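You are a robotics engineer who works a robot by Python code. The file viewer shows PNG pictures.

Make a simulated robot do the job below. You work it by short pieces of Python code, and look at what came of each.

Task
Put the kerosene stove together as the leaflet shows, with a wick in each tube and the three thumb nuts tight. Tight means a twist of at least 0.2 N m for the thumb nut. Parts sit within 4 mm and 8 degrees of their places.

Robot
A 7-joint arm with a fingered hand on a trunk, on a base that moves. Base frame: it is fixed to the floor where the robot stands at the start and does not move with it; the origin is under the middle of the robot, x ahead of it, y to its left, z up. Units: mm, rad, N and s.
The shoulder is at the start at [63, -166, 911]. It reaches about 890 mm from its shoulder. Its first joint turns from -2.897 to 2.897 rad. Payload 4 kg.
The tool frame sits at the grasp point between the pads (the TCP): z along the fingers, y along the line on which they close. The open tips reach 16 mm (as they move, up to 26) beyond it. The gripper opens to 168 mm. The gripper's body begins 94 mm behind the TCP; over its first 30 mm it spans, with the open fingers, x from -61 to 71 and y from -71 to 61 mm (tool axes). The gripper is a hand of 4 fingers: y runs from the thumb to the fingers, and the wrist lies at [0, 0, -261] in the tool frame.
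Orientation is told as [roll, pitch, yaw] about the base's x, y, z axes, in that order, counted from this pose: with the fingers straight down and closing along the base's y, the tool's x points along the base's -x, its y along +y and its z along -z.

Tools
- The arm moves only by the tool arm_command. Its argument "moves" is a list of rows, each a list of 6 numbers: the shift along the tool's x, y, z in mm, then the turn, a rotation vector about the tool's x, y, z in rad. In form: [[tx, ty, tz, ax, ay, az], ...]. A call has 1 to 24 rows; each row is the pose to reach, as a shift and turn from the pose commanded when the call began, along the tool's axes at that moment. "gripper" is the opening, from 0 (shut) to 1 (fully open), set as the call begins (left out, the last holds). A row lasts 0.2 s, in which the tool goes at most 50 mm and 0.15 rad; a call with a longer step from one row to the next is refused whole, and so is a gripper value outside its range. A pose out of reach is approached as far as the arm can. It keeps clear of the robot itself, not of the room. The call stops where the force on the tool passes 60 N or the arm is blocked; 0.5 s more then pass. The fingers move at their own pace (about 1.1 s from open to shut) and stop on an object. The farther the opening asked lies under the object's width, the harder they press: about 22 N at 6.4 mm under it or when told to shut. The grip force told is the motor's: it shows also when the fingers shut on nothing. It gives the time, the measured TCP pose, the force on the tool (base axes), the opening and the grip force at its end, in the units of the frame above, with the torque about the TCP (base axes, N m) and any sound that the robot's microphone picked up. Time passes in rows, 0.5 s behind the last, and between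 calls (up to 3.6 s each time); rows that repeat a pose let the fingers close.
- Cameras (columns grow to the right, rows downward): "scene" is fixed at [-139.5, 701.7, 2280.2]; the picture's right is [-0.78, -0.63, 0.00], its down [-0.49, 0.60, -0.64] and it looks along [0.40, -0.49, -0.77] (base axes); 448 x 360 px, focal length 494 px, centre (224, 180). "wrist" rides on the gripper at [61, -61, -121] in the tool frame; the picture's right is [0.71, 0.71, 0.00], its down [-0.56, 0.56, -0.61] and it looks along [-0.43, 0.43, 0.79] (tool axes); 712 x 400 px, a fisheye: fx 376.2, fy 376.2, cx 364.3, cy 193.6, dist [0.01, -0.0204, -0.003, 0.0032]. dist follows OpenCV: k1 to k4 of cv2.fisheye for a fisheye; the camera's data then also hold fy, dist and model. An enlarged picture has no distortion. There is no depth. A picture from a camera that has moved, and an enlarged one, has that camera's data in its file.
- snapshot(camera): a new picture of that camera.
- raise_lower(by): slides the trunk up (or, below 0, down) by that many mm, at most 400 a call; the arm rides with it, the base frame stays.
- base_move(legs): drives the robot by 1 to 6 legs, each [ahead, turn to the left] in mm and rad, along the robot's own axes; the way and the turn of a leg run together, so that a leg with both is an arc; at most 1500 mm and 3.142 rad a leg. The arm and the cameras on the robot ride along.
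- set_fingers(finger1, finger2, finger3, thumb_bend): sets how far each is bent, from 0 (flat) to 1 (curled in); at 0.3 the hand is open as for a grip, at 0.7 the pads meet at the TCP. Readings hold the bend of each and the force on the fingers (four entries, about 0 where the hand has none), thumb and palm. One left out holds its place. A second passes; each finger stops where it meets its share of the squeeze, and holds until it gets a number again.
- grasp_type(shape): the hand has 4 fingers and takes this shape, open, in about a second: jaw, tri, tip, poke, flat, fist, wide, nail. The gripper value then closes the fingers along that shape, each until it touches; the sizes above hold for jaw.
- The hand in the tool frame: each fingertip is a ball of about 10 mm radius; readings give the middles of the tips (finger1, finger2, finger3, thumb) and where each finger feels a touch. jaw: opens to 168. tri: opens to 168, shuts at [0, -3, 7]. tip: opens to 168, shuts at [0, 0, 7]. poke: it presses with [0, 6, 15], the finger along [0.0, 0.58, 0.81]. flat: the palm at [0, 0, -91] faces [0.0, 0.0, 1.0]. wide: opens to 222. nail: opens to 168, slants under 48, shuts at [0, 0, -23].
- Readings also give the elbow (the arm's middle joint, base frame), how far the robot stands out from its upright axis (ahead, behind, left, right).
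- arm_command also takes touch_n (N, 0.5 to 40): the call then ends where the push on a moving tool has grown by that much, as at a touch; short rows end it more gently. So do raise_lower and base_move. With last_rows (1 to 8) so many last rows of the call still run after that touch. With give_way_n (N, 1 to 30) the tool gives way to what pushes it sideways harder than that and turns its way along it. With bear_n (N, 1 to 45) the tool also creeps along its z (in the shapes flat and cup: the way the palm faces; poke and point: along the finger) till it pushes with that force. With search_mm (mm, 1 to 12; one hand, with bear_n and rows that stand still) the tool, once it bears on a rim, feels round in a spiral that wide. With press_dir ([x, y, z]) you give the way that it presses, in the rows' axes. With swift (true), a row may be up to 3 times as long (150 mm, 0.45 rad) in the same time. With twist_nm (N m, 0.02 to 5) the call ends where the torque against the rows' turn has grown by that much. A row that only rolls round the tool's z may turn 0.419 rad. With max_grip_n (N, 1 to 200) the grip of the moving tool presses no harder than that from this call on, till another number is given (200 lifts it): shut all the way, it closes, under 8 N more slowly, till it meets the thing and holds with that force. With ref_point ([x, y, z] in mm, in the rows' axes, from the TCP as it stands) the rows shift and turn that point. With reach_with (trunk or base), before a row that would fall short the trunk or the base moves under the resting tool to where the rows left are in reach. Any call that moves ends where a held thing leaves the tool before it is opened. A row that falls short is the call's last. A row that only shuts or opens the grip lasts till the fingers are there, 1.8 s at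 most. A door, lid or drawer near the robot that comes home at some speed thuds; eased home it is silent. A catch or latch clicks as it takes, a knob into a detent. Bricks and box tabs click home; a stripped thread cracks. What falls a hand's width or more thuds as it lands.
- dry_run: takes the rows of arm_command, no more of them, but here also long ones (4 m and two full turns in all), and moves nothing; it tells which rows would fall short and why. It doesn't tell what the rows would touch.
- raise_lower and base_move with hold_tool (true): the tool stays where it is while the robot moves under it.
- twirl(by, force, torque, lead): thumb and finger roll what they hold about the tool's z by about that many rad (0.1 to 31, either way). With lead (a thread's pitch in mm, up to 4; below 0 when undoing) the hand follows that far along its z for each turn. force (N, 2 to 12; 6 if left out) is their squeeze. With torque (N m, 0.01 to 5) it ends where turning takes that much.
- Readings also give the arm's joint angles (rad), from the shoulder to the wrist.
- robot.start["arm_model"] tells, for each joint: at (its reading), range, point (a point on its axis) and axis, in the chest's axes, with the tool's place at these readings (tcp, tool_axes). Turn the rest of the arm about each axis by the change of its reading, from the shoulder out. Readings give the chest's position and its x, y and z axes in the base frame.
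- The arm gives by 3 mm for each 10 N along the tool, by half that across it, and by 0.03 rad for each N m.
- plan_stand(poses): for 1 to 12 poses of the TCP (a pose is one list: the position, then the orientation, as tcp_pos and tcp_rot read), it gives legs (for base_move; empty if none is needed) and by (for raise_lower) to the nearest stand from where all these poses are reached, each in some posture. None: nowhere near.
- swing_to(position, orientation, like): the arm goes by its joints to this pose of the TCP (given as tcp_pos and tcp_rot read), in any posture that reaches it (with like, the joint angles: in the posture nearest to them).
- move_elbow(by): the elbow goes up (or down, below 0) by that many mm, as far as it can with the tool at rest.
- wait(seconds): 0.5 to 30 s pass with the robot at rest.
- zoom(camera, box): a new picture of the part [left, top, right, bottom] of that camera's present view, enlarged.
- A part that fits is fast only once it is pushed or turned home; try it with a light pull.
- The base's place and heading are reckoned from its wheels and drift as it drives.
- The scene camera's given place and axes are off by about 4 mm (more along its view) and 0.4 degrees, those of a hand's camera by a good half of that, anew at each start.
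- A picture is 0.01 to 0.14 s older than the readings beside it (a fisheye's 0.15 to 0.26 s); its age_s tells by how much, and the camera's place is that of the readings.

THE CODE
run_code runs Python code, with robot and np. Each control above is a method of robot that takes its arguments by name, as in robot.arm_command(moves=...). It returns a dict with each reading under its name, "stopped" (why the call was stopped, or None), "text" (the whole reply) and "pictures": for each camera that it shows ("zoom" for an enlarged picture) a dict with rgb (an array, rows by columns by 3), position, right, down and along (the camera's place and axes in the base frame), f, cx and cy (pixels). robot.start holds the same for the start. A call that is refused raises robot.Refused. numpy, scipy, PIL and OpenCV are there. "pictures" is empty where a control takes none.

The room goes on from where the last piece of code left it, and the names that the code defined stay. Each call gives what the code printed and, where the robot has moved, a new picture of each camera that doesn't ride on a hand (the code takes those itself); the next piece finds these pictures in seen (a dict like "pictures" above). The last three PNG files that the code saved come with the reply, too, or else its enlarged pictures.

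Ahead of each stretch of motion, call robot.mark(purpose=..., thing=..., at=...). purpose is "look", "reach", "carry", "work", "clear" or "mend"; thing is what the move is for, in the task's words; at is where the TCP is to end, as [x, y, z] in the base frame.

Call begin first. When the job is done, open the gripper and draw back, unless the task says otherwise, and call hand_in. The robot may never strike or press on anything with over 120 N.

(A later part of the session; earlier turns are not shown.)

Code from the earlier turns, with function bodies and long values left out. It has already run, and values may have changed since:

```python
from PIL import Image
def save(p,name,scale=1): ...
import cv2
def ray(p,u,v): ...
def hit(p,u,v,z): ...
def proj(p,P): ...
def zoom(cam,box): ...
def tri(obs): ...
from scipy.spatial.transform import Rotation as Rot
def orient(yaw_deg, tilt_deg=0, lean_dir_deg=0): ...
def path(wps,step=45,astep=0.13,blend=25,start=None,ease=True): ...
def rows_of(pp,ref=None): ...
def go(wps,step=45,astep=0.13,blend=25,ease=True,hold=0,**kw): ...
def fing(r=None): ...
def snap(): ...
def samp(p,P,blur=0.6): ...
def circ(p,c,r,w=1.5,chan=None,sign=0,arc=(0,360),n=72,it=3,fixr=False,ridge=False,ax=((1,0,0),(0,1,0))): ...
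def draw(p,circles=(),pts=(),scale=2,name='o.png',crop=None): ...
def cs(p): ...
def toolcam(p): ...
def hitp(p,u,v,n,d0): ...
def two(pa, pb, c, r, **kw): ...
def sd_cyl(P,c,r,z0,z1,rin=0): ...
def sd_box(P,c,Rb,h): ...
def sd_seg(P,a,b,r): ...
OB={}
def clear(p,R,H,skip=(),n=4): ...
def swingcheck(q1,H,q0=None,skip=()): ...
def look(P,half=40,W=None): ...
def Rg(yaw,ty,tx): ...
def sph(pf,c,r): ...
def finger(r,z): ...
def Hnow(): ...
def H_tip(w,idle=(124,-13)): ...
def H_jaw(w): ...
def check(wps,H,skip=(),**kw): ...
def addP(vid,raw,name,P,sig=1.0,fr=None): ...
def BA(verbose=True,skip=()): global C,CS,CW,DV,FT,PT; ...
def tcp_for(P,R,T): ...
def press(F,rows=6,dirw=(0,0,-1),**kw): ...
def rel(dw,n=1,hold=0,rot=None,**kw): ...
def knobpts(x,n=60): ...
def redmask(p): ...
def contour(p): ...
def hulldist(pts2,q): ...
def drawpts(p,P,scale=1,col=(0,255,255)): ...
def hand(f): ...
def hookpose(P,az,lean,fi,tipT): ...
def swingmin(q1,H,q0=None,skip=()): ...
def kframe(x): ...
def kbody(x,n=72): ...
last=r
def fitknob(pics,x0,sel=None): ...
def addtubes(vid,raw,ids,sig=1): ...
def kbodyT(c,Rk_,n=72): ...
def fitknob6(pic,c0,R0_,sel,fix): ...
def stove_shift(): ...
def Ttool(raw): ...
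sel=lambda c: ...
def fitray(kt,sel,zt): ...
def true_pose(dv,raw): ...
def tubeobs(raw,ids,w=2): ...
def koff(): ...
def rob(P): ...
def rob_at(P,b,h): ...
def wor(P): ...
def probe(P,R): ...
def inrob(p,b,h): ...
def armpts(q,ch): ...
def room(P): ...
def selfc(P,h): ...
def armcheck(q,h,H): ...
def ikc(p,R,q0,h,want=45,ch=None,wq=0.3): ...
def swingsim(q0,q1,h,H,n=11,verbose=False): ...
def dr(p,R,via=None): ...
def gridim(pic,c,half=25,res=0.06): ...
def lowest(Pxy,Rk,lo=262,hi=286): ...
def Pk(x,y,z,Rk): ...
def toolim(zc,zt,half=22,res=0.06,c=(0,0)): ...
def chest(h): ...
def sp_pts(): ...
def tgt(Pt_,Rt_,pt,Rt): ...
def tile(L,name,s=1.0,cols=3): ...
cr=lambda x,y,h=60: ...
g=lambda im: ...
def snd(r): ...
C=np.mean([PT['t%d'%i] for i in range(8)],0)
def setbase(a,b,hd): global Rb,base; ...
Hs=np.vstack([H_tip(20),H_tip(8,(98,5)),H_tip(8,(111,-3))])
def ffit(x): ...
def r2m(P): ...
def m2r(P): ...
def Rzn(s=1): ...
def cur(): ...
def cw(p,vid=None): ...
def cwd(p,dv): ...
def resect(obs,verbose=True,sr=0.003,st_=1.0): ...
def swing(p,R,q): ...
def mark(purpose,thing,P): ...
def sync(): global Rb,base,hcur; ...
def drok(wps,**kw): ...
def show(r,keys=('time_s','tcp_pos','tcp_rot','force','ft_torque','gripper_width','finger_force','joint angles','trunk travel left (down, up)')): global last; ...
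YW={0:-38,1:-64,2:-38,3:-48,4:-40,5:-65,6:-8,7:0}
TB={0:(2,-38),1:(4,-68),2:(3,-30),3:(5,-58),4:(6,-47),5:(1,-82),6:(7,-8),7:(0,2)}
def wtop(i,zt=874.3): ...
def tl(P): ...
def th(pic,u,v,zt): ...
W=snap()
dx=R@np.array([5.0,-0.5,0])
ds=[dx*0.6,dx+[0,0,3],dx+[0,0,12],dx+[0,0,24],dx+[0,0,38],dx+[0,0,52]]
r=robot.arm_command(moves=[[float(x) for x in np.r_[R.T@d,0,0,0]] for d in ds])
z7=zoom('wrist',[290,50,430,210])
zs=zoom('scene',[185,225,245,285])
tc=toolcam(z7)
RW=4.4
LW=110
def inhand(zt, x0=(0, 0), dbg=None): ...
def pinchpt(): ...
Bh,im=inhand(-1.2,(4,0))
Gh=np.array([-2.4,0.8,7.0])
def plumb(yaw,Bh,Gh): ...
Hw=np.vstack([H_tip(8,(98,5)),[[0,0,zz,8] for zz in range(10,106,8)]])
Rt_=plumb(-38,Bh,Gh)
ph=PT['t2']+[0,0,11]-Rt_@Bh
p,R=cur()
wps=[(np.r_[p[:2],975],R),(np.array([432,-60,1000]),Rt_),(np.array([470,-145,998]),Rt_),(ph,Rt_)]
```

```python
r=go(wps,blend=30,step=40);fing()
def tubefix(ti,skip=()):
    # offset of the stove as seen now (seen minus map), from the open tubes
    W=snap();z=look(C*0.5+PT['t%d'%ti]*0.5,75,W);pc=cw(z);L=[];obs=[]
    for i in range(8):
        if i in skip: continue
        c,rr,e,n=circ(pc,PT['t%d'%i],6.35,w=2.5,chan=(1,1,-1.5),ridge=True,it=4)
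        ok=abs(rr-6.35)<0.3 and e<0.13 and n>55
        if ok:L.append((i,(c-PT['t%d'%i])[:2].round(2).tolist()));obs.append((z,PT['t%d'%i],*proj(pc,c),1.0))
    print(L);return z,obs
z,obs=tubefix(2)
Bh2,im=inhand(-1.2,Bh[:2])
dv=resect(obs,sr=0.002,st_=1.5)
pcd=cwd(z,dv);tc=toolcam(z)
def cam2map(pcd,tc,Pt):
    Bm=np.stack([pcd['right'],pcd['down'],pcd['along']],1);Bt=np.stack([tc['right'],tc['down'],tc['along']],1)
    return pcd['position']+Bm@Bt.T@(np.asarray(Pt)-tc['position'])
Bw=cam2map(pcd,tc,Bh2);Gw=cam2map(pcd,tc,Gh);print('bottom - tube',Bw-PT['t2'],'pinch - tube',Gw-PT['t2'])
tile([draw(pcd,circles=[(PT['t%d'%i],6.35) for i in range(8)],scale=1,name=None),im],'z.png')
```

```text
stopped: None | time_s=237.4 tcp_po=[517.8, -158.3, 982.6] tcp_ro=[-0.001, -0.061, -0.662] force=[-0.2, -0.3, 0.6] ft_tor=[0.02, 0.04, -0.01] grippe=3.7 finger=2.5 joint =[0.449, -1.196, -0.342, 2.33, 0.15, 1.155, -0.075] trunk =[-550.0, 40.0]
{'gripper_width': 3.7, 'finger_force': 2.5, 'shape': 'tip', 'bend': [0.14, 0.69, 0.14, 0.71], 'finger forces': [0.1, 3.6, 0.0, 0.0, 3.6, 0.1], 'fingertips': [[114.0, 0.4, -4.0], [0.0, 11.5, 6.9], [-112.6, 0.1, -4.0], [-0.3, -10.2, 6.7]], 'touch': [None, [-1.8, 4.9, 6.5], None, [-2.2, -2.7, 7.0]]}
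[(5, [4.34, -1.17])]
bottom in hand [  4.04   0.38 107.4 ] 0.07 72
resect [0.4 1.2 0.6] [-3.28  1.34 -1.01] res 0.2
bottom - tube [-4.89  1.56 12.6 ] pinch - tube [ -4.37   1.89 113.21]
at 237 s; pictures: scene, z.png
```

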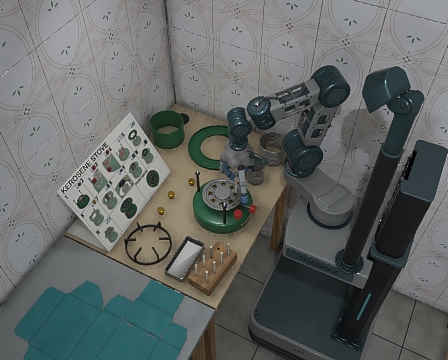

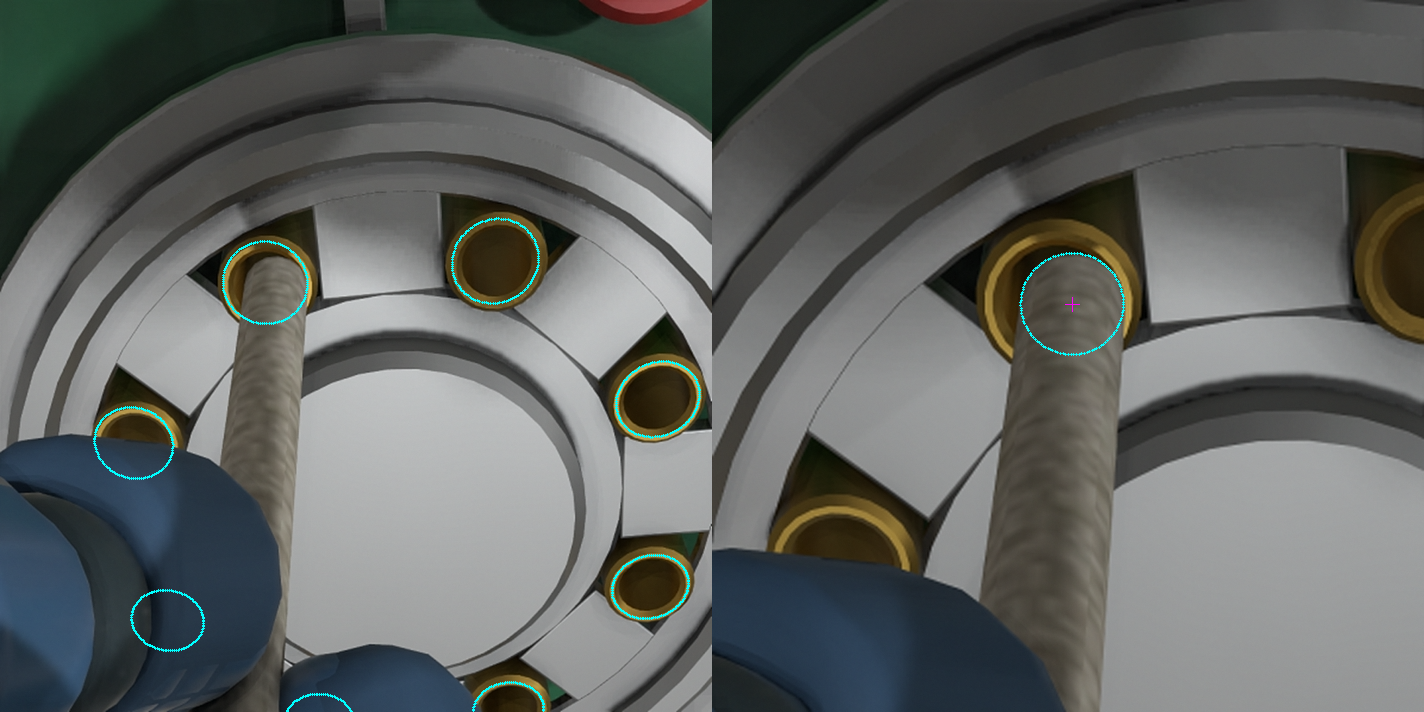

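```python
def tubefix(ti,skip=(),z=None):
    if z is None: z=look(C*0.7+PT['t%d'%ti]*0.3,92)
    pc=cw(z);ids=[i for i in range(8) if i not in skip]
    a=np.linspace(0,2*np.pi,24,endpoint=False);ring=6.35*np.stack([np.cos(a),np.sin(a),0*a],1)
    g=np.arange(-7,7.1,0.7);off=np.stack(np.meshgrid(g,g),-1).reshape(-1,2);off=np.c_[off,np.zeros(len(off))]
    P=np.concatenate([PT['t%d'%i]+ring for i in ids])
    v,ok=samp(pc,P[None]+off[:,None],blur=1.5);o=off[(np.clip(v@np.array([1,1,-2.]),0,150)*ok).mean(1).argmax()]
    dv=np.r_[0,0,0,-o]
    for it in range(2):
        pd=cwd(z,dv);obs=[];L=[]
        for i in ids:
            c,rr,e,n=circ(pd,PT['t%d'%i],6.35,w=2.0 if it==0 else 1.2,chan=(1,1,-1.5),ridge=True,it=3)
            if abs(rr-6.35)<0.3 and e<0.14 and n>55 and np.linalg.norm(c-PT['t%d'%i])<2: L.append(i);obs.append((z,PT['t%d'%i],*proj(pd,c),1.0))
        if obs: dv=resect(obs,sr=0.003,st_=3.0,verbose=it==1)
    print('tubes used',L);return z,dv,L
z,dv,L=tubefix(2)
pcd=cwd(z,dv);tc=toolcam(z)
Bw=cam2map(pcd,tc,Bh2);Gw=cam2map(pcd,tc,Gh);print('bottom - tube',Bw-PT['t2'],'pinch - tube',Gw-PT['t2'])
tile([draw(pcd,circles=[(PT['t%d'%i],6.35) for i in range(8)],pts=[PT['pC']],scale=1.4,name=None)],'z.png')
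```

```text
resect [0.3 0.8 0.8] [-4.23  0.83  0.11] res 0.3
tubes used [3, 4, 5]
bottom - tube [-5.74  1.03 13.77] pinch - tube [ -5.27   1.38 114.38]
at 237 s; pictures: z.png
```

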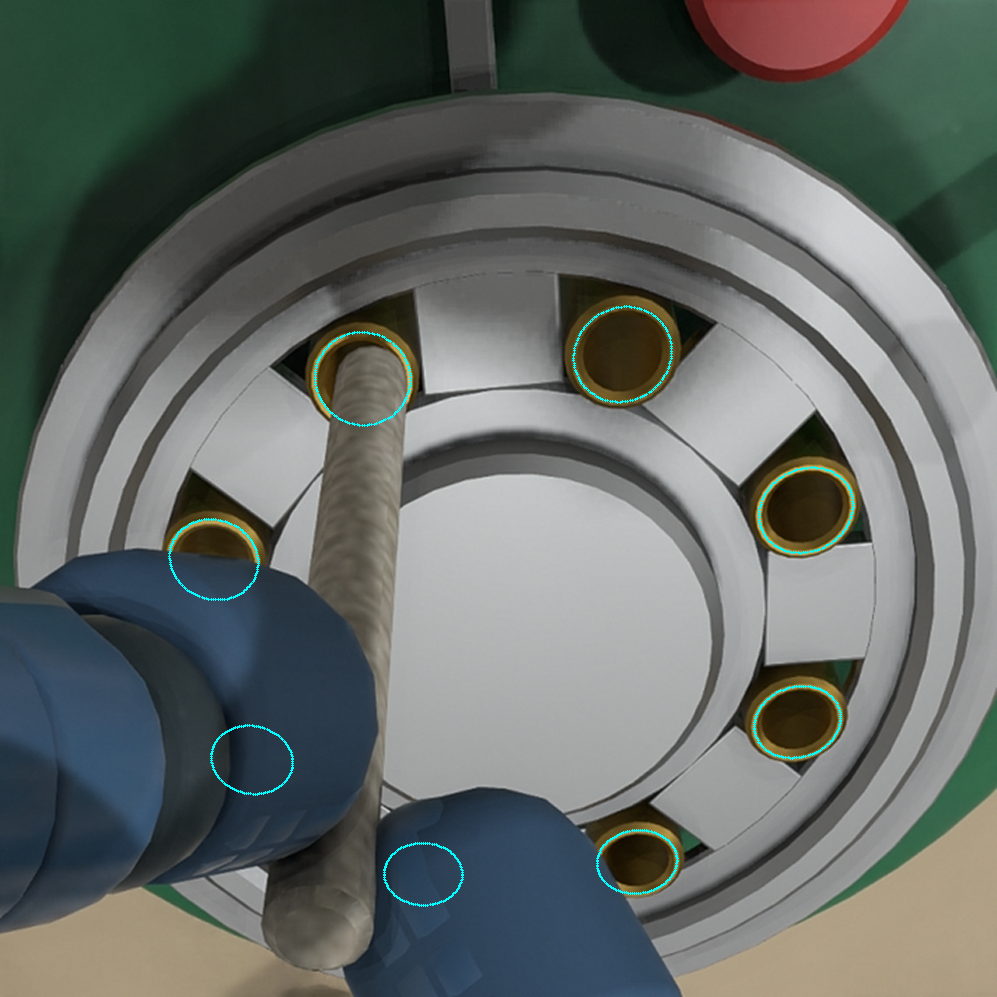

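```python
def where(ti,Bh,Gh,skip=(),zt=None):
    z,dv,L=tubefix(ti,skip);pcd=cwd(z,dv);tc=toolcam(z)
    Bw=cam2map(pcd,tc,Bh)-PT['t%d'%ti];Gw=cam2map(pcd,tc,Gh)-PT['t%d'%ti];print('bottom - tube',Bw.round(2),'pinch - tube',Gw.round(2))
    return Bw,Gw,draw(pcd,circles=[(PT['t%d'%i],6.35) for i in range(8)],scale=1,name=None),L
e=Bw-PT['t2']
r=rel([-e[0],-e[1],-8],n=2)
Bh3,im=inhand(-1.2,Bh2[:2]);Bw,Gw,im2,L=where(2,Bh3,Gh);tile([im2,im],'z.png')
```

```text
stopped: None | time_s=238.2 tcp_po=[523.0, -160.7, 972.4] tcp_ro=[-0.002, -0.065, -0.661] force=[-0.3, 0.4, 0.0] ft_tor=[-0.03, 0.0, 0.04] grippe=3.7 finger=3.1 joint =[0.452, -1.185, -0.319, 2.342, 0.147, 1.119, -0.084] trunk =[-550.0, 40.0]
bottom in hand [  4.26   0.39 107.4 ] 0.05 69
resect [0.4 0.  0.2] [-1.53  1.13  1.16] res 0.2
tubes used [4, 5, 6]
bottom - tube [1.27 0.51 6.61] pinch - tube [  1.47   0.82 107.23]
at 238 s; pictures: scene, z.png
```

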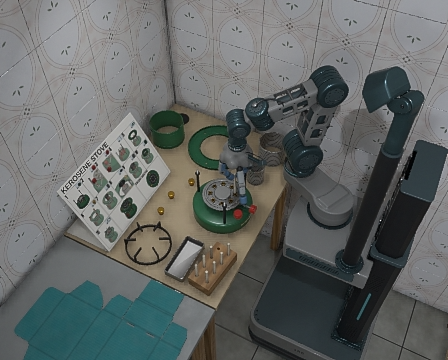

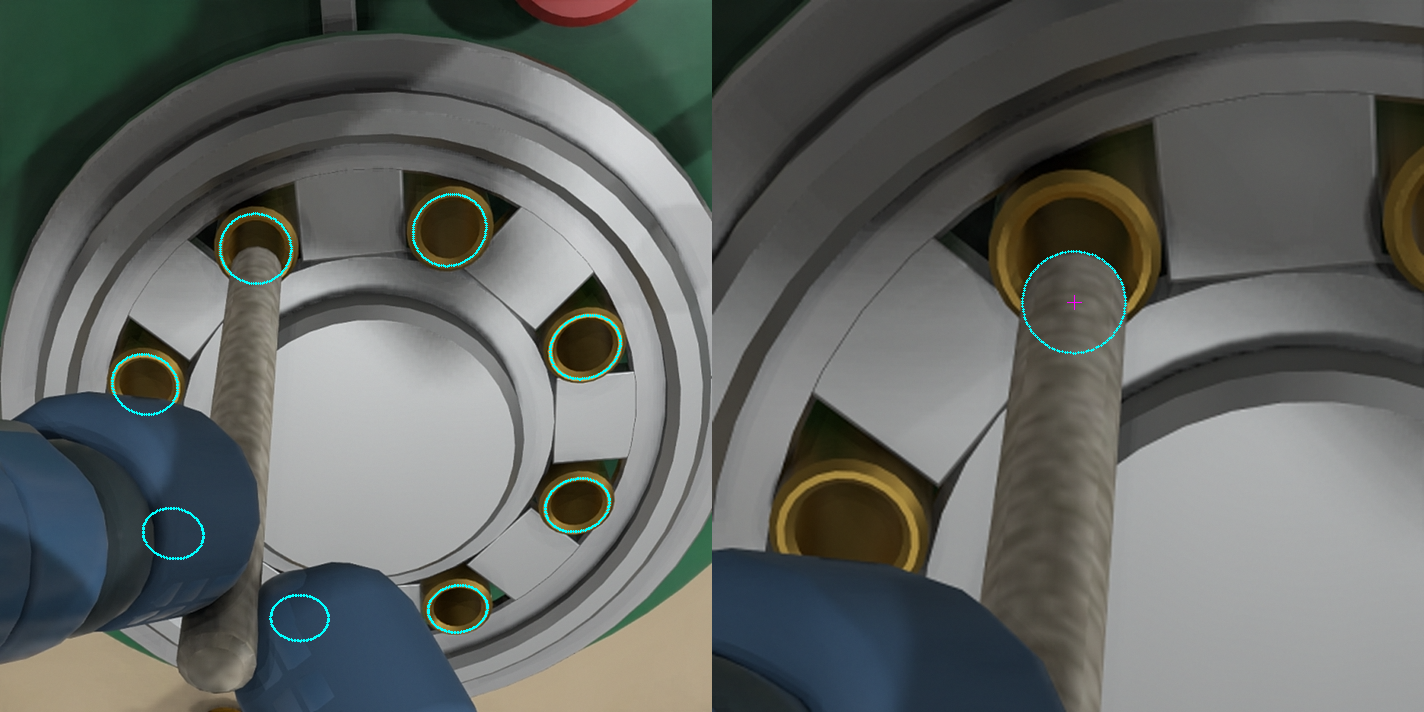

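```python
p,R=cur();c=np.array([-Bw[0]*0.9,-Bw[1]*0.9,0])
ds=[c+[0,0,-3],c+[0,0,-8],c+[0,0,-13],c+[0,0,-18],c+[0,0,-23]]
def rows_w(ds):
    p,R=cur();return [[float(x) for x in np.r_[R.T@np.asarray(d,float),0,0,0]] for d in ds]
r=robot.arm_command(moves=rows_w(ds),touch_n=2);show(r);fing()
Bw,Gw,im2,L=where(2,Bh3,Gh);tile([im2,zoom('wrist',[310,60,420,210])],'z.png')
```

```text
stopped: None | time_s=239.5 tcp_po=[523.6, -160.6, 950.1] tcp_ro=[-0.002, -0.065, -0.661] force=[0.7, 0.3, -0.3] ft_tor=[-0.03, 0.01, -0.02] grippe=3.7 finger=3.0 joint =[0.452, -1.176, -0.284, 2.403, 0.124, 1.025, -0.065] trunk =[-550.0, 40.0]
{'gripper_width': 3.7, 'finger_force': 3.0, 'shape': 'tip', 'bend': [0.14, 0.69, 0.14, 0.71], 'finger forces': [0.1, 3.6, 0.0, 0.1, 3.6, 0.0], 'fingertips': [[114.0, 0.4, -4.0], [0.0, 11.5, 6.9], [-112.6, 0.1, -4.0], [-0.3, -10.2, 6.7]], 'touch': [None, [-2.3, 5.1, 6.9], None, [-1.7, -3.6, 7.4]]}
resect [ 0.1 -0.3  0.3] [-1.34 -0.66  1.6 ] res 0.4
tubes used [4, 5]
bottom - tube [  1.57   0.49 -16.43] pinch - tube [ 1.86  0.69 84.19]
at 240 s; pictures: scene, z.png
```

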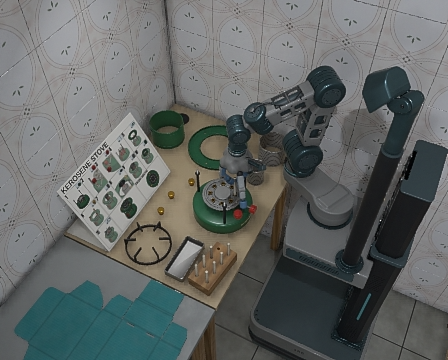

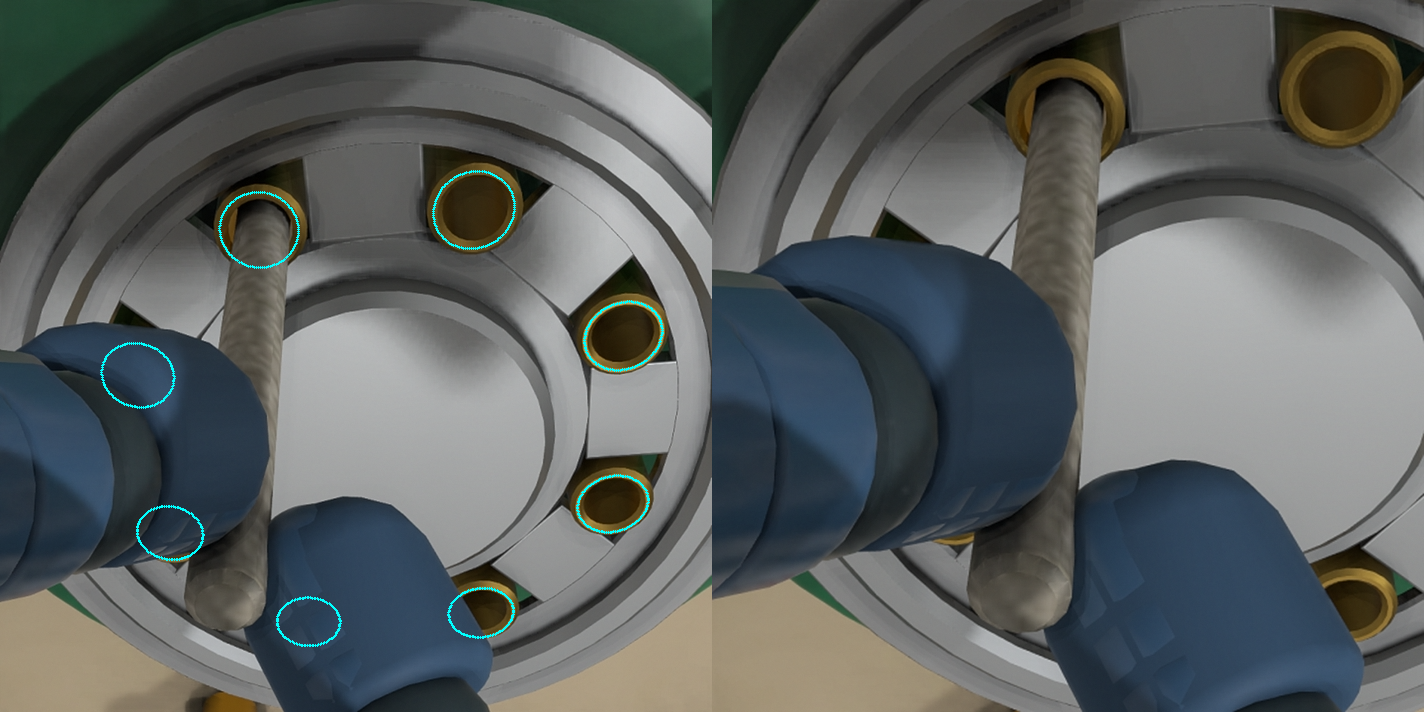

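```python
p,R=cur();c=np.array([-1.6,-0.6,0]);print(clear(p+c+[0,0,-60],R,Hs))
r=robot.arm_command(moves=rows_w([c+[0,0,-d] for d in np.linspace(5,60,12)]),touch_n=2.5);show(r);fing()
za=zoom('wrist',[300,90,430,220])
mark('clear','wick',cur()[0]+[0,0,80])
r=rel([0,0,0],gripper=18/168);fing()
zb=zoom('wrist',[300,90,430,220]);tile([za,zb],'z.png')
```

```text
[(5.9, 'burner'), (13.4, 'bowl'), (28.2, 'cap'), (29.3, 'spindle')]
stopped: None | time_s=242.5 tcp_po=[519.3, -162.0, 890.2] tcp_ro=[0.0, -0.065, -0.659] force=[0.2, 0.3, 0.0] ft_tor=[0.03, 0.03, -0.01] grippe=2.4 finger=2.5 joint =[0.588, -1.337, -0.068, 2.438, 0.091, 0.775, 0.002] trunk =[-550.0, 40.0]
{'gripper_width': 2.4, 'finger_force': 2.5, 'shape': 'tip', 'bend': [0.14, 0.69, 0.15, 0.7], 'finger forces': [0.1, 3.4, 0.0, 0.0, 3.3, 0.0], 'fingertips': [[113.1, 0.7, -2.6], [0.0, 11.5, 6.9], [-113.3, 0.6, -3.1], [0.2, -10.9, 7.8]], 'touch': [None, [-2.2, 6.0, 7.4], None, [-1.8, -4.0, 6.5]]}
stopped: None | time_s=243.8 tcp_po=[519.4, -162.0, 890.4] tcp_ro=[0.0, -0.065, -0.659] force=[0.6, 1.2, 0.1] ft_tor=[-0.02, -0.02, -0.01] grippe=16.3 finger=0.1 joint =[0.588, -1.337, -0.068, 2.436, 0.091, 0.775, 0.002] trunk =[-550.0, 40.0]
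{'gripper_width': 16.3, 'finger_force': 0.1, 'shape': 'tip', 'bend': [0.05, 0.65, 0.06, 0.66], 'finger forces': [0.0, 0.0, 0.0, 0.0, 0.1, 0.0], 'fingertips': [[123.1, 0.2, -11.9], [0.5, 18.4, 6.2], [-122.8, 0.3, -12.1], [0.3, -18.2, 6.7]]}
at 244 s; pictures: scene, z.png
```

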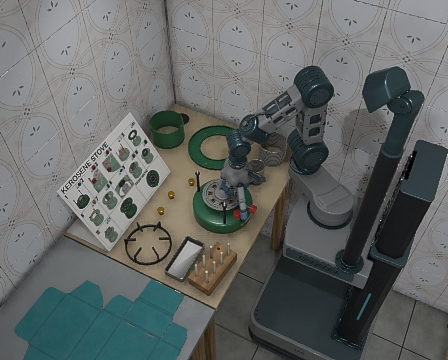

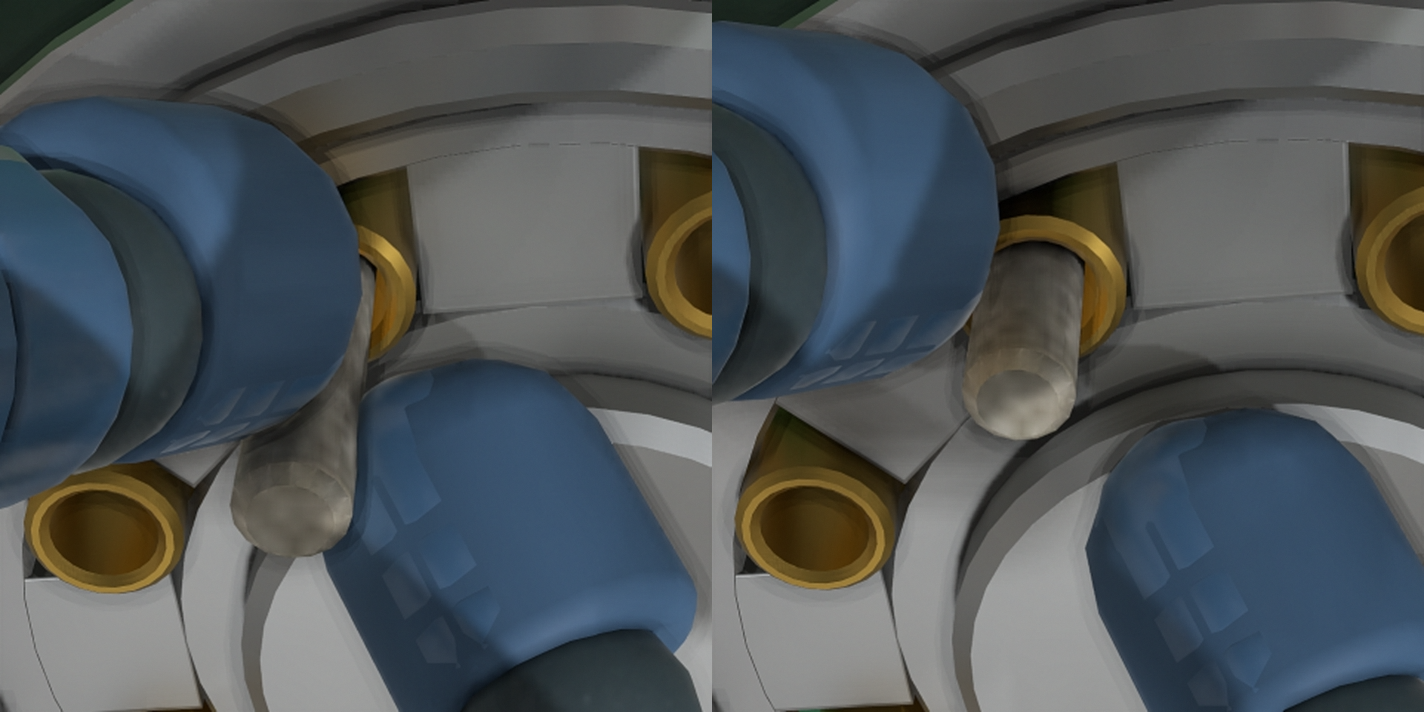

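```python
zc_=zoom('wrist',[300,90,430,220]);pc=cw(zc_)
print(np.abs(zc_['rgb'].astype(int)-zb['rgb']).mean())
c,rr,e,n=circ(pc,PT['t1'],6.35,w=3,chan=(1,1,-1.5),ridge=True,it=4);o=c-PT['t1'];print(o,rr,e)
d=ray(pc,1018-712,403);O=pc['position'];A=PT['t2']+o
t=((A-O)[:2]@d[:2])/(d[:2]@d[:2]);print('top',O+t*d-A)
L=np.array(Image.open('leaf.png').convert('RGB'))
cr=lambda x,y,h=70:cv2.resize(L[y-h:y+h,x-h:x+h],None,fx=4,fy=4,interpolation=cv2.INTER_LANCZOS4)
tile([cr(1320,305),cr(200,620),cr(485,620),cr(1045,275),cr(210,290),cr(1147,150)],'a.png',1,3)
```

```text
4.740617635609982
[ 1.07 -1.98  0.  ] 6.387027675312163 0.015096086326753078
top [ 0.01 -0.59 15.05]
at 244 s; pictures: a.png
```

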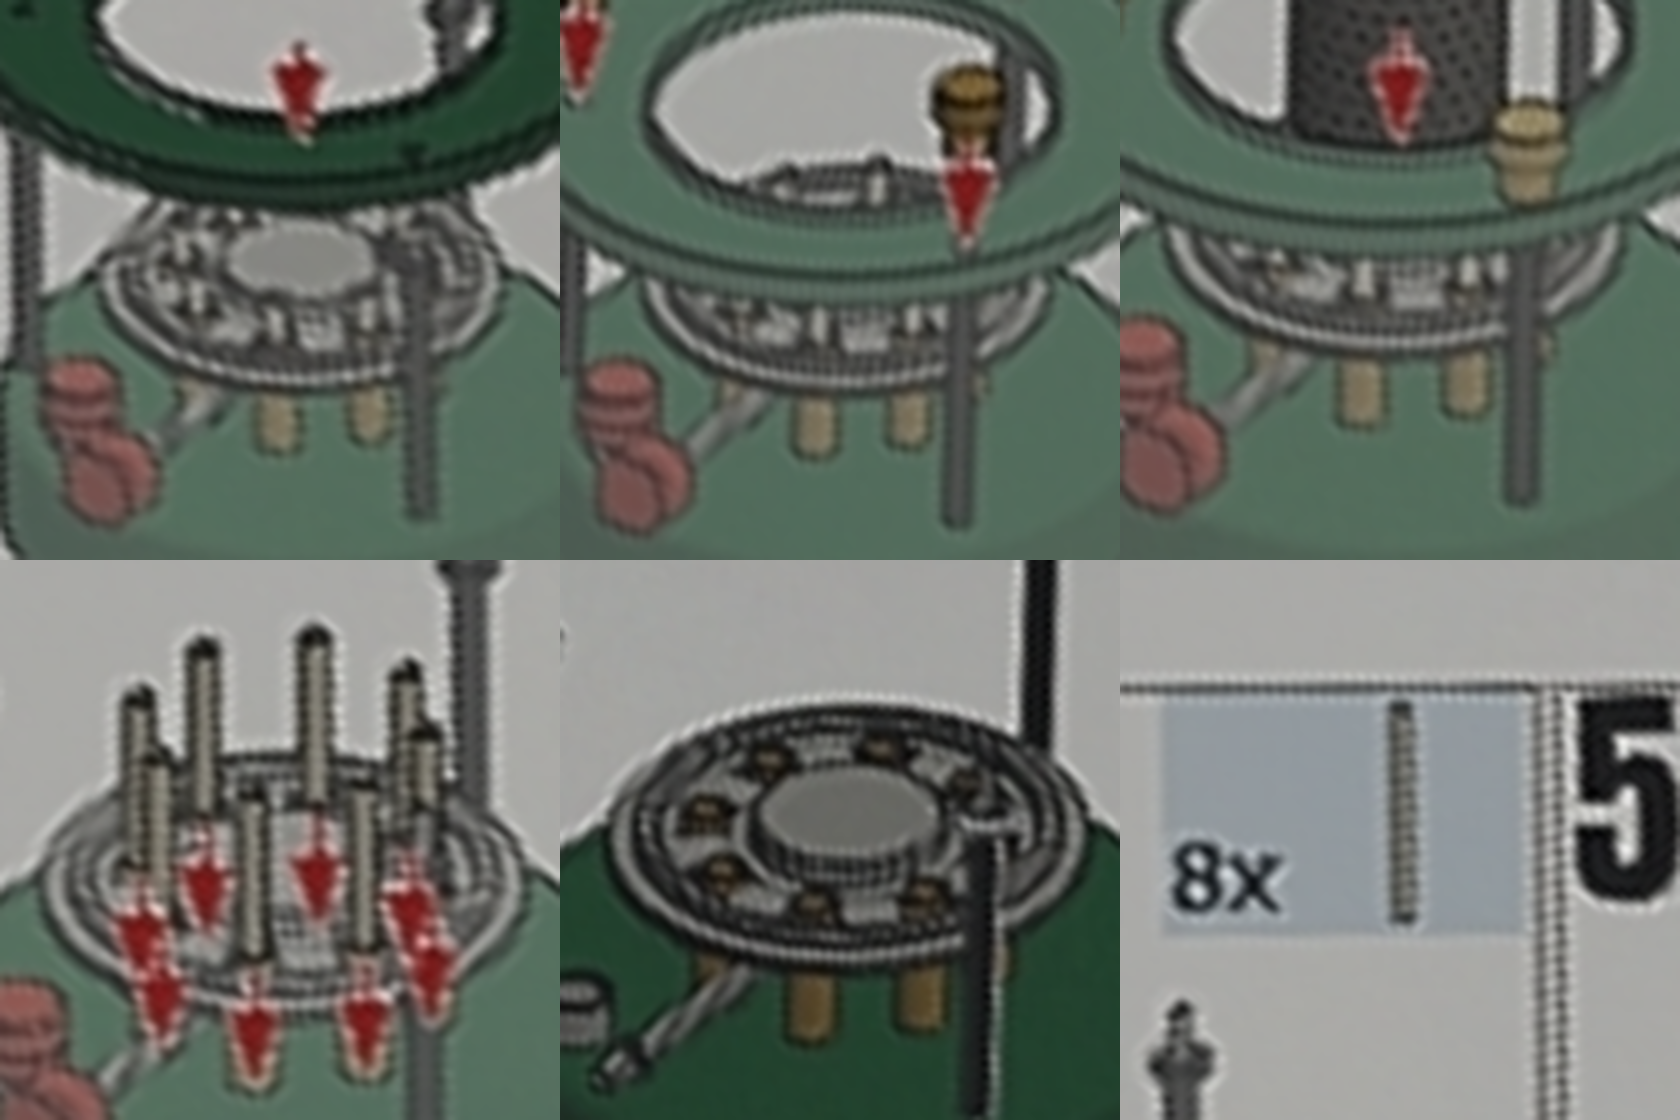

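```python
ZT=872.3
done={2}
def setwick(i,ti):
    OB.pop('w%d'%i,None);OB['in%d'%ti]=lambda P,ti=ti:sd_cyl(P,PT['t%d'%ti],4.5,860,878);done.add(ti)
setwick(0,2)
def wtop_tool(zt,x0=(0,0),box=None):
    # wick's top (chamfer base) in the tool frame, on the plane z_tool=zt
    u=proj(toolcam(W),[x0[0],x0[1],zt]);z=zoom('wrist',[u[0]-32,u[1]-32,u[0]+32,u[1]+32]);tc=toolcam(z);best=None
    for dx,dy in ((0,0),(2.5,0),(-2.5,0),(0,2.5),(0,-2.5),(2.5,2.5),(-2.5,-2.5),(2.5,-2.5),(-2.5,2.5)):
        c,r_,e,n=circ(tc,[x0[0]+dx,x0[1]+dy,zt],RW,w=2.0,arc=(135-100,135+100),fixr=True,it=4)
        a=np.radians(np.linspace(35,235,40));dd=np.stack([np.cos(a),np.sin(a),0*a],1)
        g=np.linalg.norm(samp(tc,c+dd*(RW+0.3))[0]-samp(tc,c+dd*(RW-0.3))[0],axis=1);scv=np.percentile(g,25)/(e+0.08)
        if best is None or scv>best[0]:best=(scv,c,e,n)
    _,c,e,n=best;print('top in tool',c.round(2),round(e,2),n,round(best[0]))
    return c,draw(tc,circles=[(c,RW)],pts=[[0,0,zt]],scale=0.7,name=None)
def to_wick(i):
    p,R=cur();Rw=orient(YW[i]);P=PT['w%d'%i][:2]
    wps=[(np.r_[p[:2],978],R),(np.r_[P,972],Rw),(np.r_[P,897],Rw)]
    drok(wps,blend=25);check(wps,H_tip(22),blend=25)
    mark('reach','wick',np.r_[P,870])
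    r=go(wps,blend=25,gripper=22/168,max_grip_n=9)
    p,R=cur();c,im=wtop_tool(p[2]-(ZT-1.4),tl(np.r_[P,ZT])[:2]);return c,im
c,im=to_wick(1);tile([im],'z.png')
```

```text
[('in2', (7.5, [522.0, -164.0, 897.0])), ('w1', (10.8, [402.0, 22.0, 897.0])), ('postC', (15.3, [465.0, -75.0, 975.0])), ('postB', (33.7, [522.0, -164.0, 932.0]))]
stopped: None | time_s=246.4 tcp_po=[401.3, 23.4, 897.3] tcp_ro=[0.003, -0.002, -1.118] force=[0.6, -1.1, -0.5] ft_tor=[-0.01, -0.02, -0.05] grippe=19.8 finger=0.1 joint =[0.218, -1.487, 0.148, 2.143, 0.007, 0.85, 1.038] trunk =[-550.0, 40.0]
top in tool [-1.64  1.61 26.4 ] 0.1 72 95
at 246 s; pictures: scene, z.png
```

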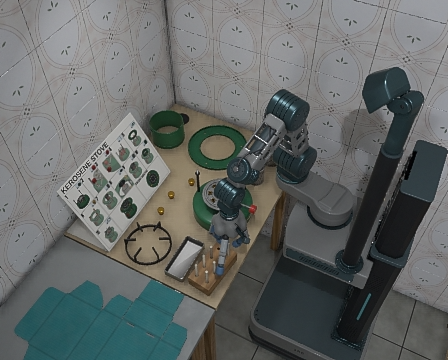

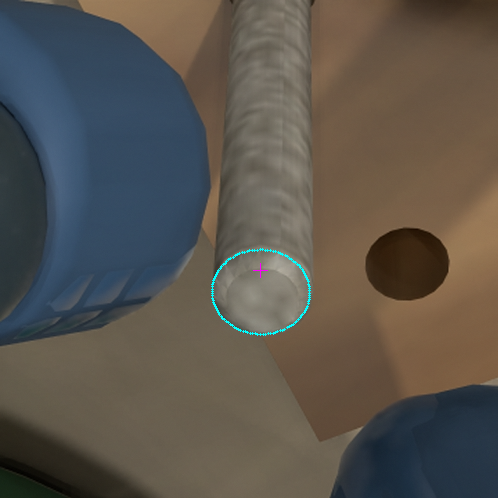

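```python
def grab(c,zg=870.0):
    p,R=cur();d=np.array([c[0]-0.1,c[1]-0.4,0]);dz=p[2]-zg
    rr=[[float(d[0]*a),float(d[1]*a),float(dz*b),0,0,0] for a,b in((0.7,0.3),(1,0.7),(1,1))]
    r=robot.arm_command(moves=rr);show(r)
    p,R=cur();c2,im=wtop_tool(p[2]-(ZT-1.4))
    if abs(c2[0]-0.1)>1.2 or abs(c2[1]-0.4)>2.5:
        r=robot.arm_command(moves=[[float(c2[0]-0.1),float(c2[1]-0.4),0,0,0,0]]);show(r)
        p,R=cur();c2,im=wtop_tool(p[2]-(ZT-1.4))
        if abs(c2[0]-0.1)>1.8: raise RuntimeError('off centre')
    r=rel([0,0,0],gripper=0.0,max_grip_n=3);fing()
    return c2,im,cur()[0][2]-ZT
c2,im,zt=grab(c);tile([im,zoom('wrist',[310,90,410,210])],'z.png');print(zt)
```

```text
stopped: None | time_s=247.3 tcp_po=[401.3, 23.2, 868.9] tcp_ro=[0.003, -0.002, -1.118] force=[-0.3, 0.3, 0.8] ft_tor=[0.03, -0.01, 0.02] grippe=19.8 finger=0.1 joint =[0.22, -1.482, 0.213, 2.173, 0.005, 0.754, 1.031] trunk =[-550.0, 40.0]
top in tool [ 1.12 -0.71 -2.  ] 0.02 72 406
stopped: None | time_s=248.7 tcp_po=[401.3, 23.0, 869.2] tcp_ro=[0.003, -0.002, -1.118] force=[-0.2, 0.1, -0.2] ft_tor=[0.0, 0.0, 0.01] grippe=3.8 finger=3.1 joint =[0.22, -1.482, 0.211, 2.175, 0.005, 0.754, 1.031] trunk =[-550.0, 40.0]
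{'gripper_width': 3.8, 'finger_force': 3.1, 'shape': 'tip', 'bend': [0.12, 0.68, 0.1, 0.71], 'finger forces': [0.1, 3.9, 0.0, 0.0, 3.9, 0.0], 'fingertips': [[116.0, 0.4, -7.5], [0.6, 13.2, 7.0], [-118.6, 0.2, -5.9], [-0.1, -11.1, 7.4]], 'touch': [None, [-1.6, 5.6, 6.9], None, [-0.6, -2.5, 6.8]]}
-3.099999999999909
at 249 s; pictures: scene, z.png
```

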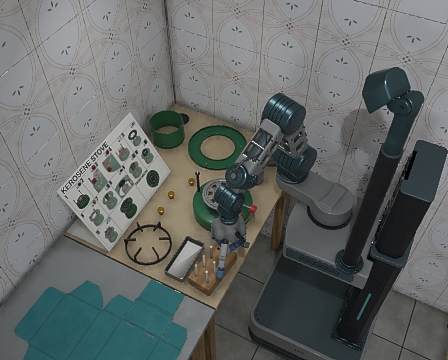

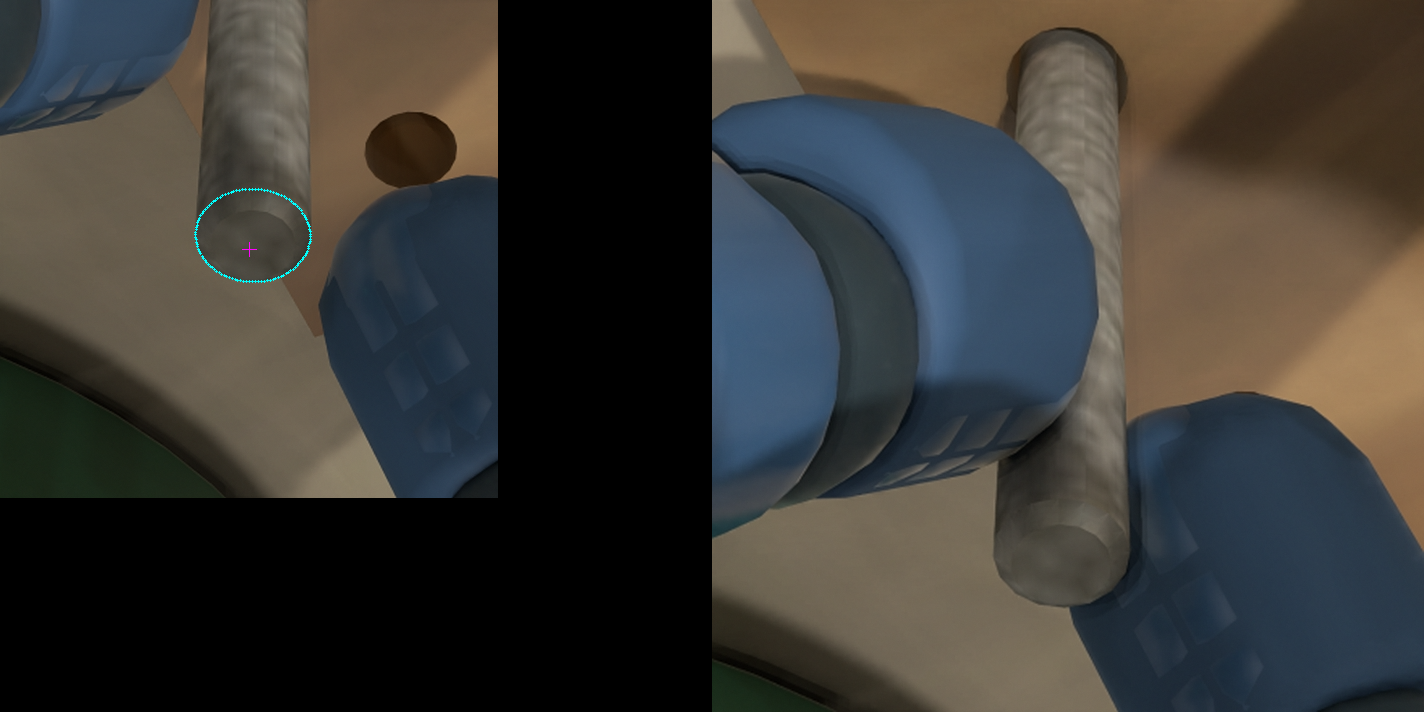

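```python
for zt_ in (-4,-2,0,2):
    c3,im=wtop_tool(zt_,(-0.55*(zt_+2),0.5*(zt_+2)))
    z=zoom('wrist',[330,130,394,194]);cc,rr,e,n=circ(toolcam(z),c3,RW,w=0.8,arc=(35,235));print('   r',round(rr,3),round(e,3))
T=[]
for k in range(5):
    s_=robot.snapshot(camera='wrist')
z=zoom('wrist',[330,70,394,134]);tc=toolcam(z);save(z,'z.png')
for zt_ in (63,65,67,69):
    cc,rr,e,n=circ(tc,[0,0,zt_],5.4,w=2.5,arc=(-150,60),it=4,sign=1);print(zt_,cc.round(2),round(rr,2),round(e,2))
```

```text
top in tool [ 0.76 -0.18 -4.  ] 0.02 72 585
   r 4.437 0.021
top in tool [-0.4  0.9 -2. ] 0.04 72 495
   r 4.516 0.021
top in tool [-1.55  1.98  0.  ] 0.06 72 415
   r 4.593 0.021
top in tool [-2.68  3.06  2.  ] 0.07 72 284
   r 4.671 0.02
63 [ 1.95 -1.95 63.  ] 5.39 0.02
65 [ 1.28 -1.33 65.  ] 5.45 0.02
67 [ 0.61 -0.71 67.  ] 5.51 0.02
69 [-0.05 -0.09 69.  ] 5.57 0.02
at 249 s; pictures: z.png
```

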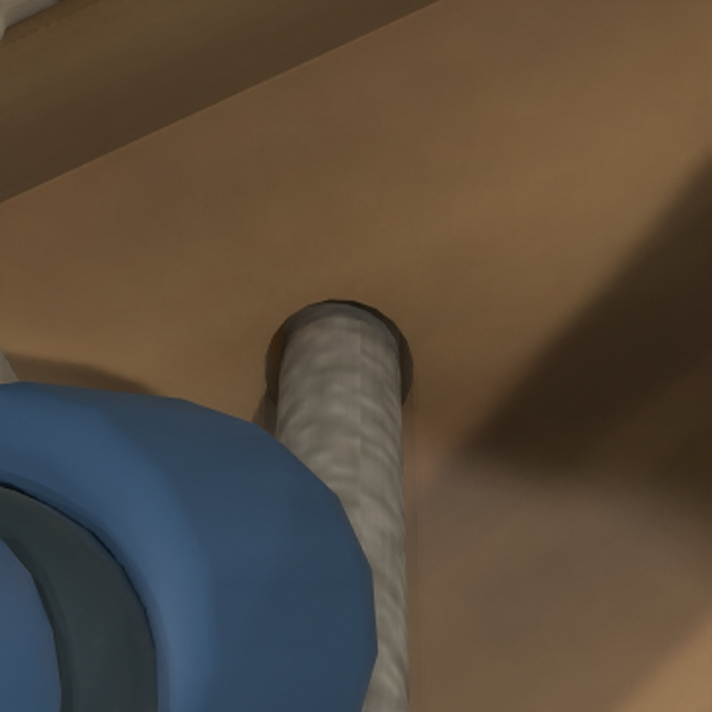

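```python
RW=4.5
Hw=np.vstack([H_tip(8,(111,-3)),[[0,0,zz,6] for zz in range(10,108,6)]])
def to_tube(i):
    ti,yw=TB[i];p,R=cur();Rt_=orient(yw);T=PT['t%d'%ti];OB.pop('w%d'%i,None)
    vias={2:[(432,-60),(470,-145)],3:[(435,-70),(468,-120)],1:[(432,-60),(475,-150)]}.get(ti,[(520,-5)] if ti!=4 else [(500,0),(538,-45)])
    wps=[(np.r_[p[:2],965],R)]+[(np.r_[v,1002],Rt_ if k==len(vias)-1 else Rot.from_rotvec(0.6*Rot.from_matrix(Rt_@R.T).as_rotvec()).as_matrix()@R) for k,v in enumerate(vias)]+[(np.r_[T[:2],1002],Rt_),(np.r_[T[:2],981],Rt_)]
    wps=[(np.r_[p[:2],990],R)]+wps[1:]
    drok(wps,blend=18);check(wps,Hw,blend=18,skip=('block',))
    mark('carry','wick',np.r_[T[:2],900])
    pp=path(wps,step=42,blend=18);first=[(p+[0,0,8],R)]
    r=robot.arm_command(moves=rows_of(first+pp));show(r);fing()
    if r['stopped'] or not r.get('touch'): raise RuntimeError('lost?')
def aim(i,zt):
    ti=TB[i][0]
    ct,imt=wtop_tool(zt+1.4,pinchpt()[:2]);Bh,im=inhand(zt,(0,0))
    Bw,Gw,im2,L=where(ti,Bh,ct,skip=done)
    return Bh,ct,Bw,Gw,L,[im2,im,imt]
to_tube(1)
Bh,ct,Bw,Gw,L,ims=aim(1,-3.6);tile(ims,'z.png',0.75)
```

```text
[('table', (2.9, [404.0, 22.0, 876.0])), ('burner', (3.5, [533.0, -99.0, 981.0])), ('postC', (20.5, [404.0, 22.0, 911.0])), ('w3', (32.4, [404.0, 22.0, 969.0])), ('w2', (43.7, [423.0, 17.0, 992.0]))]
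stopped: None | time_s=251.4 tcp_po=[531.3, -98.4, 980.2] tcp_ro=[0.0, 0.0, -1.183] force=[-0.2, 0.4, -0.9] ft_tor=[0.04, 0.01, 0.01] grippe=3.3 finger=3.0 joint =[0.497, -1.232, -0.094, 2.101, -0.007, 1.134, 0.581] trunk =[-550.0, 40.0]
{'gripper_width': 3.3, 'finger_force': 3.0, 'shape': 'tip', 'bend': [0.16, 0.68, 0.16, 0.71], 'finger forces': [0.1, 3.8, 0.0, 0.0, 3.7, 0.0], 'fingertips': [[110.9, 0.4, -2.1], [0.6, 13.2, 7.0], [-112.3, 0.1, -2.7], [-0.1, -11.1, 7.4]], 'touch': [None, [-1.3, 6.7, 7.4], None, [-1.2, -2.6, 6.7]]}
top in tool [ 0.05  1.11 -2.2 ] 0.04 72 379
bottom in hand [  0.37  -0.96 105.  ] 0.05 72
resect [-0.9  1.7  4.4] [-2.12 -0.23  0.53] res 1.8
tubes used [3, 4, 5]
bottom - tube [-2.73 -0.52 13.65] pinch - tube [ -0.29  -0.02 120.84]
at 251 s; pictures: scene, z.png
```

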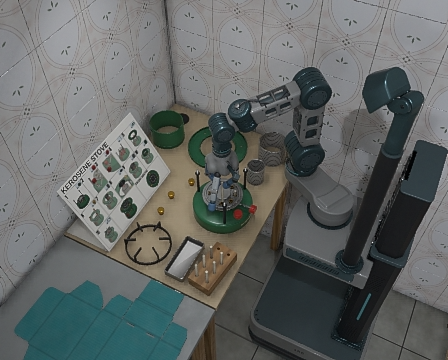

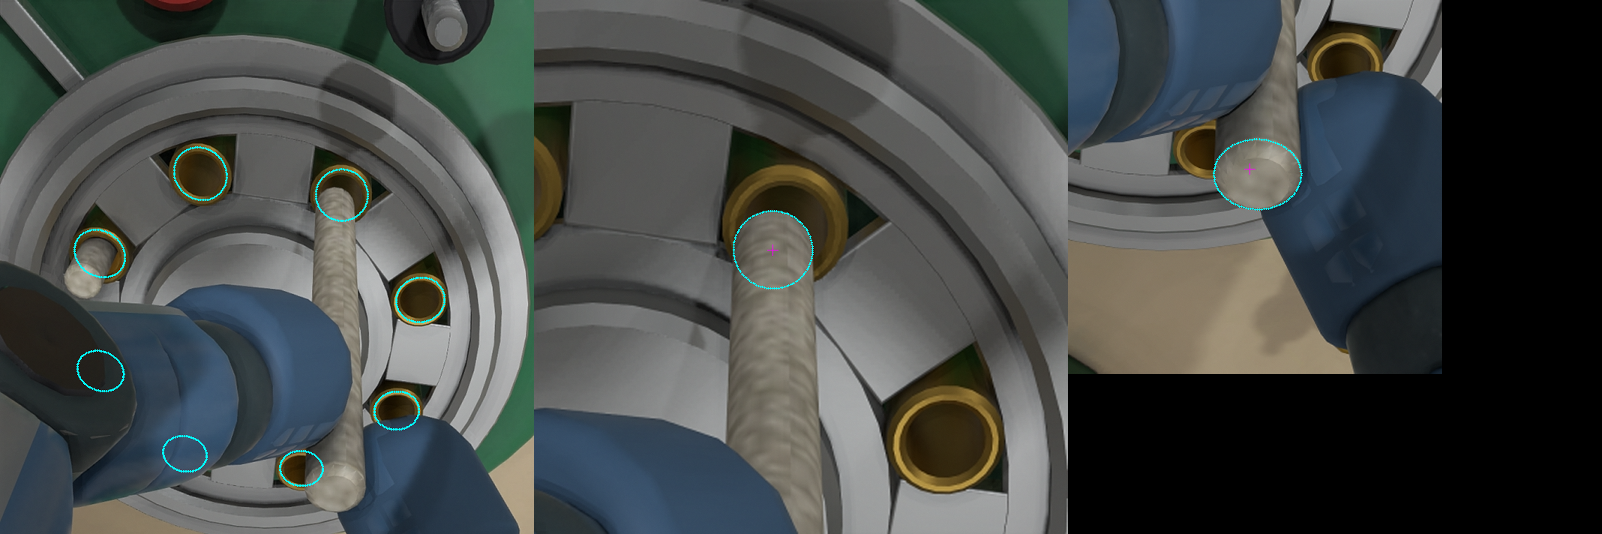

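```python
def insert(i,Bh,ct,Bw,Gw):
    ti=TB[i][0];p,R=cur()
    a=(Bw-Gw)/np.linalg.norm(Bw-Gw);v=np.cross(a,[0,0,-1.]);Q=Rot.from_rotvec(v).as_matrix();R2=Q@R
    p2=p+R@Bh-np.r_[Bw[:2],0]-R2@Bh
    h0=Bw[2]
    pp=[(p2-[0,0,d],R2) for d in (max(h0-10,1),h0-5,h0,h0+5,h0+10,h0+15)]
    r=robot.arm_command(moves=rows_of(pp),touch_n=2);show(r)
    ct2,imt=wtop_tool(ct[2],ct[:2])
    B2,G2,im2,L=where(ti,Bh,ct2,skip=done)
    return r,ct2,B2,G2,[im2,zoom('wrist',[310,60,420,210])]
r,ct2,B2,G2,ims=insert(1,Bh,ct,Bw,Gw);fing();tile(ims,'z.png')
```

```text
stopped: None | time_s=253.0 tcp_po=[532.5, -97.1, 950.8] tcp_ro=[0.022, -0.003, -1.184] force=[-0.2, -1.0, 0.0] ft_tor=[0.0, 0.01, -0.02] grippe=3.3 finger=3.8 joint =[0.492, -1.253, -0.065, 2.176, 0.03, 1.014, 0.576] trunk =[-550.0, 40.0]
top in tool [ 0.02  1.15 -2.2 ] 0.04 70 425
resect [-0.1  3.6  6.4] [-1.36 -1.37  1.3 ] res 2.0
tubes used [3, 5, 7]
bottom - tube [  0.77   0.41 -14.04] pinch - tube [ 0.82  0.57 93.18]
{'gripper_width': 3.3, 'finger_force': 3.8, 'shape': 'tip', 'bend': [0.16, 0.68, 0.16, 0.71], 'finger forces': [0.0, 3.8, 0.0, 0.0, 3.8, 0.0], 'fingertips': [[110.9, 0.4, -2.1], [0.6, 13.2, 7.0], [-112.3, 0.1, -2.7], [-0.1, -11.1, 7.4]], 'touch': [None, [-1.6, 5.7, 7.0], None, [-0.6, -2.5, 6.7]]}
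at 253 s; pictures: scene, z.png
```

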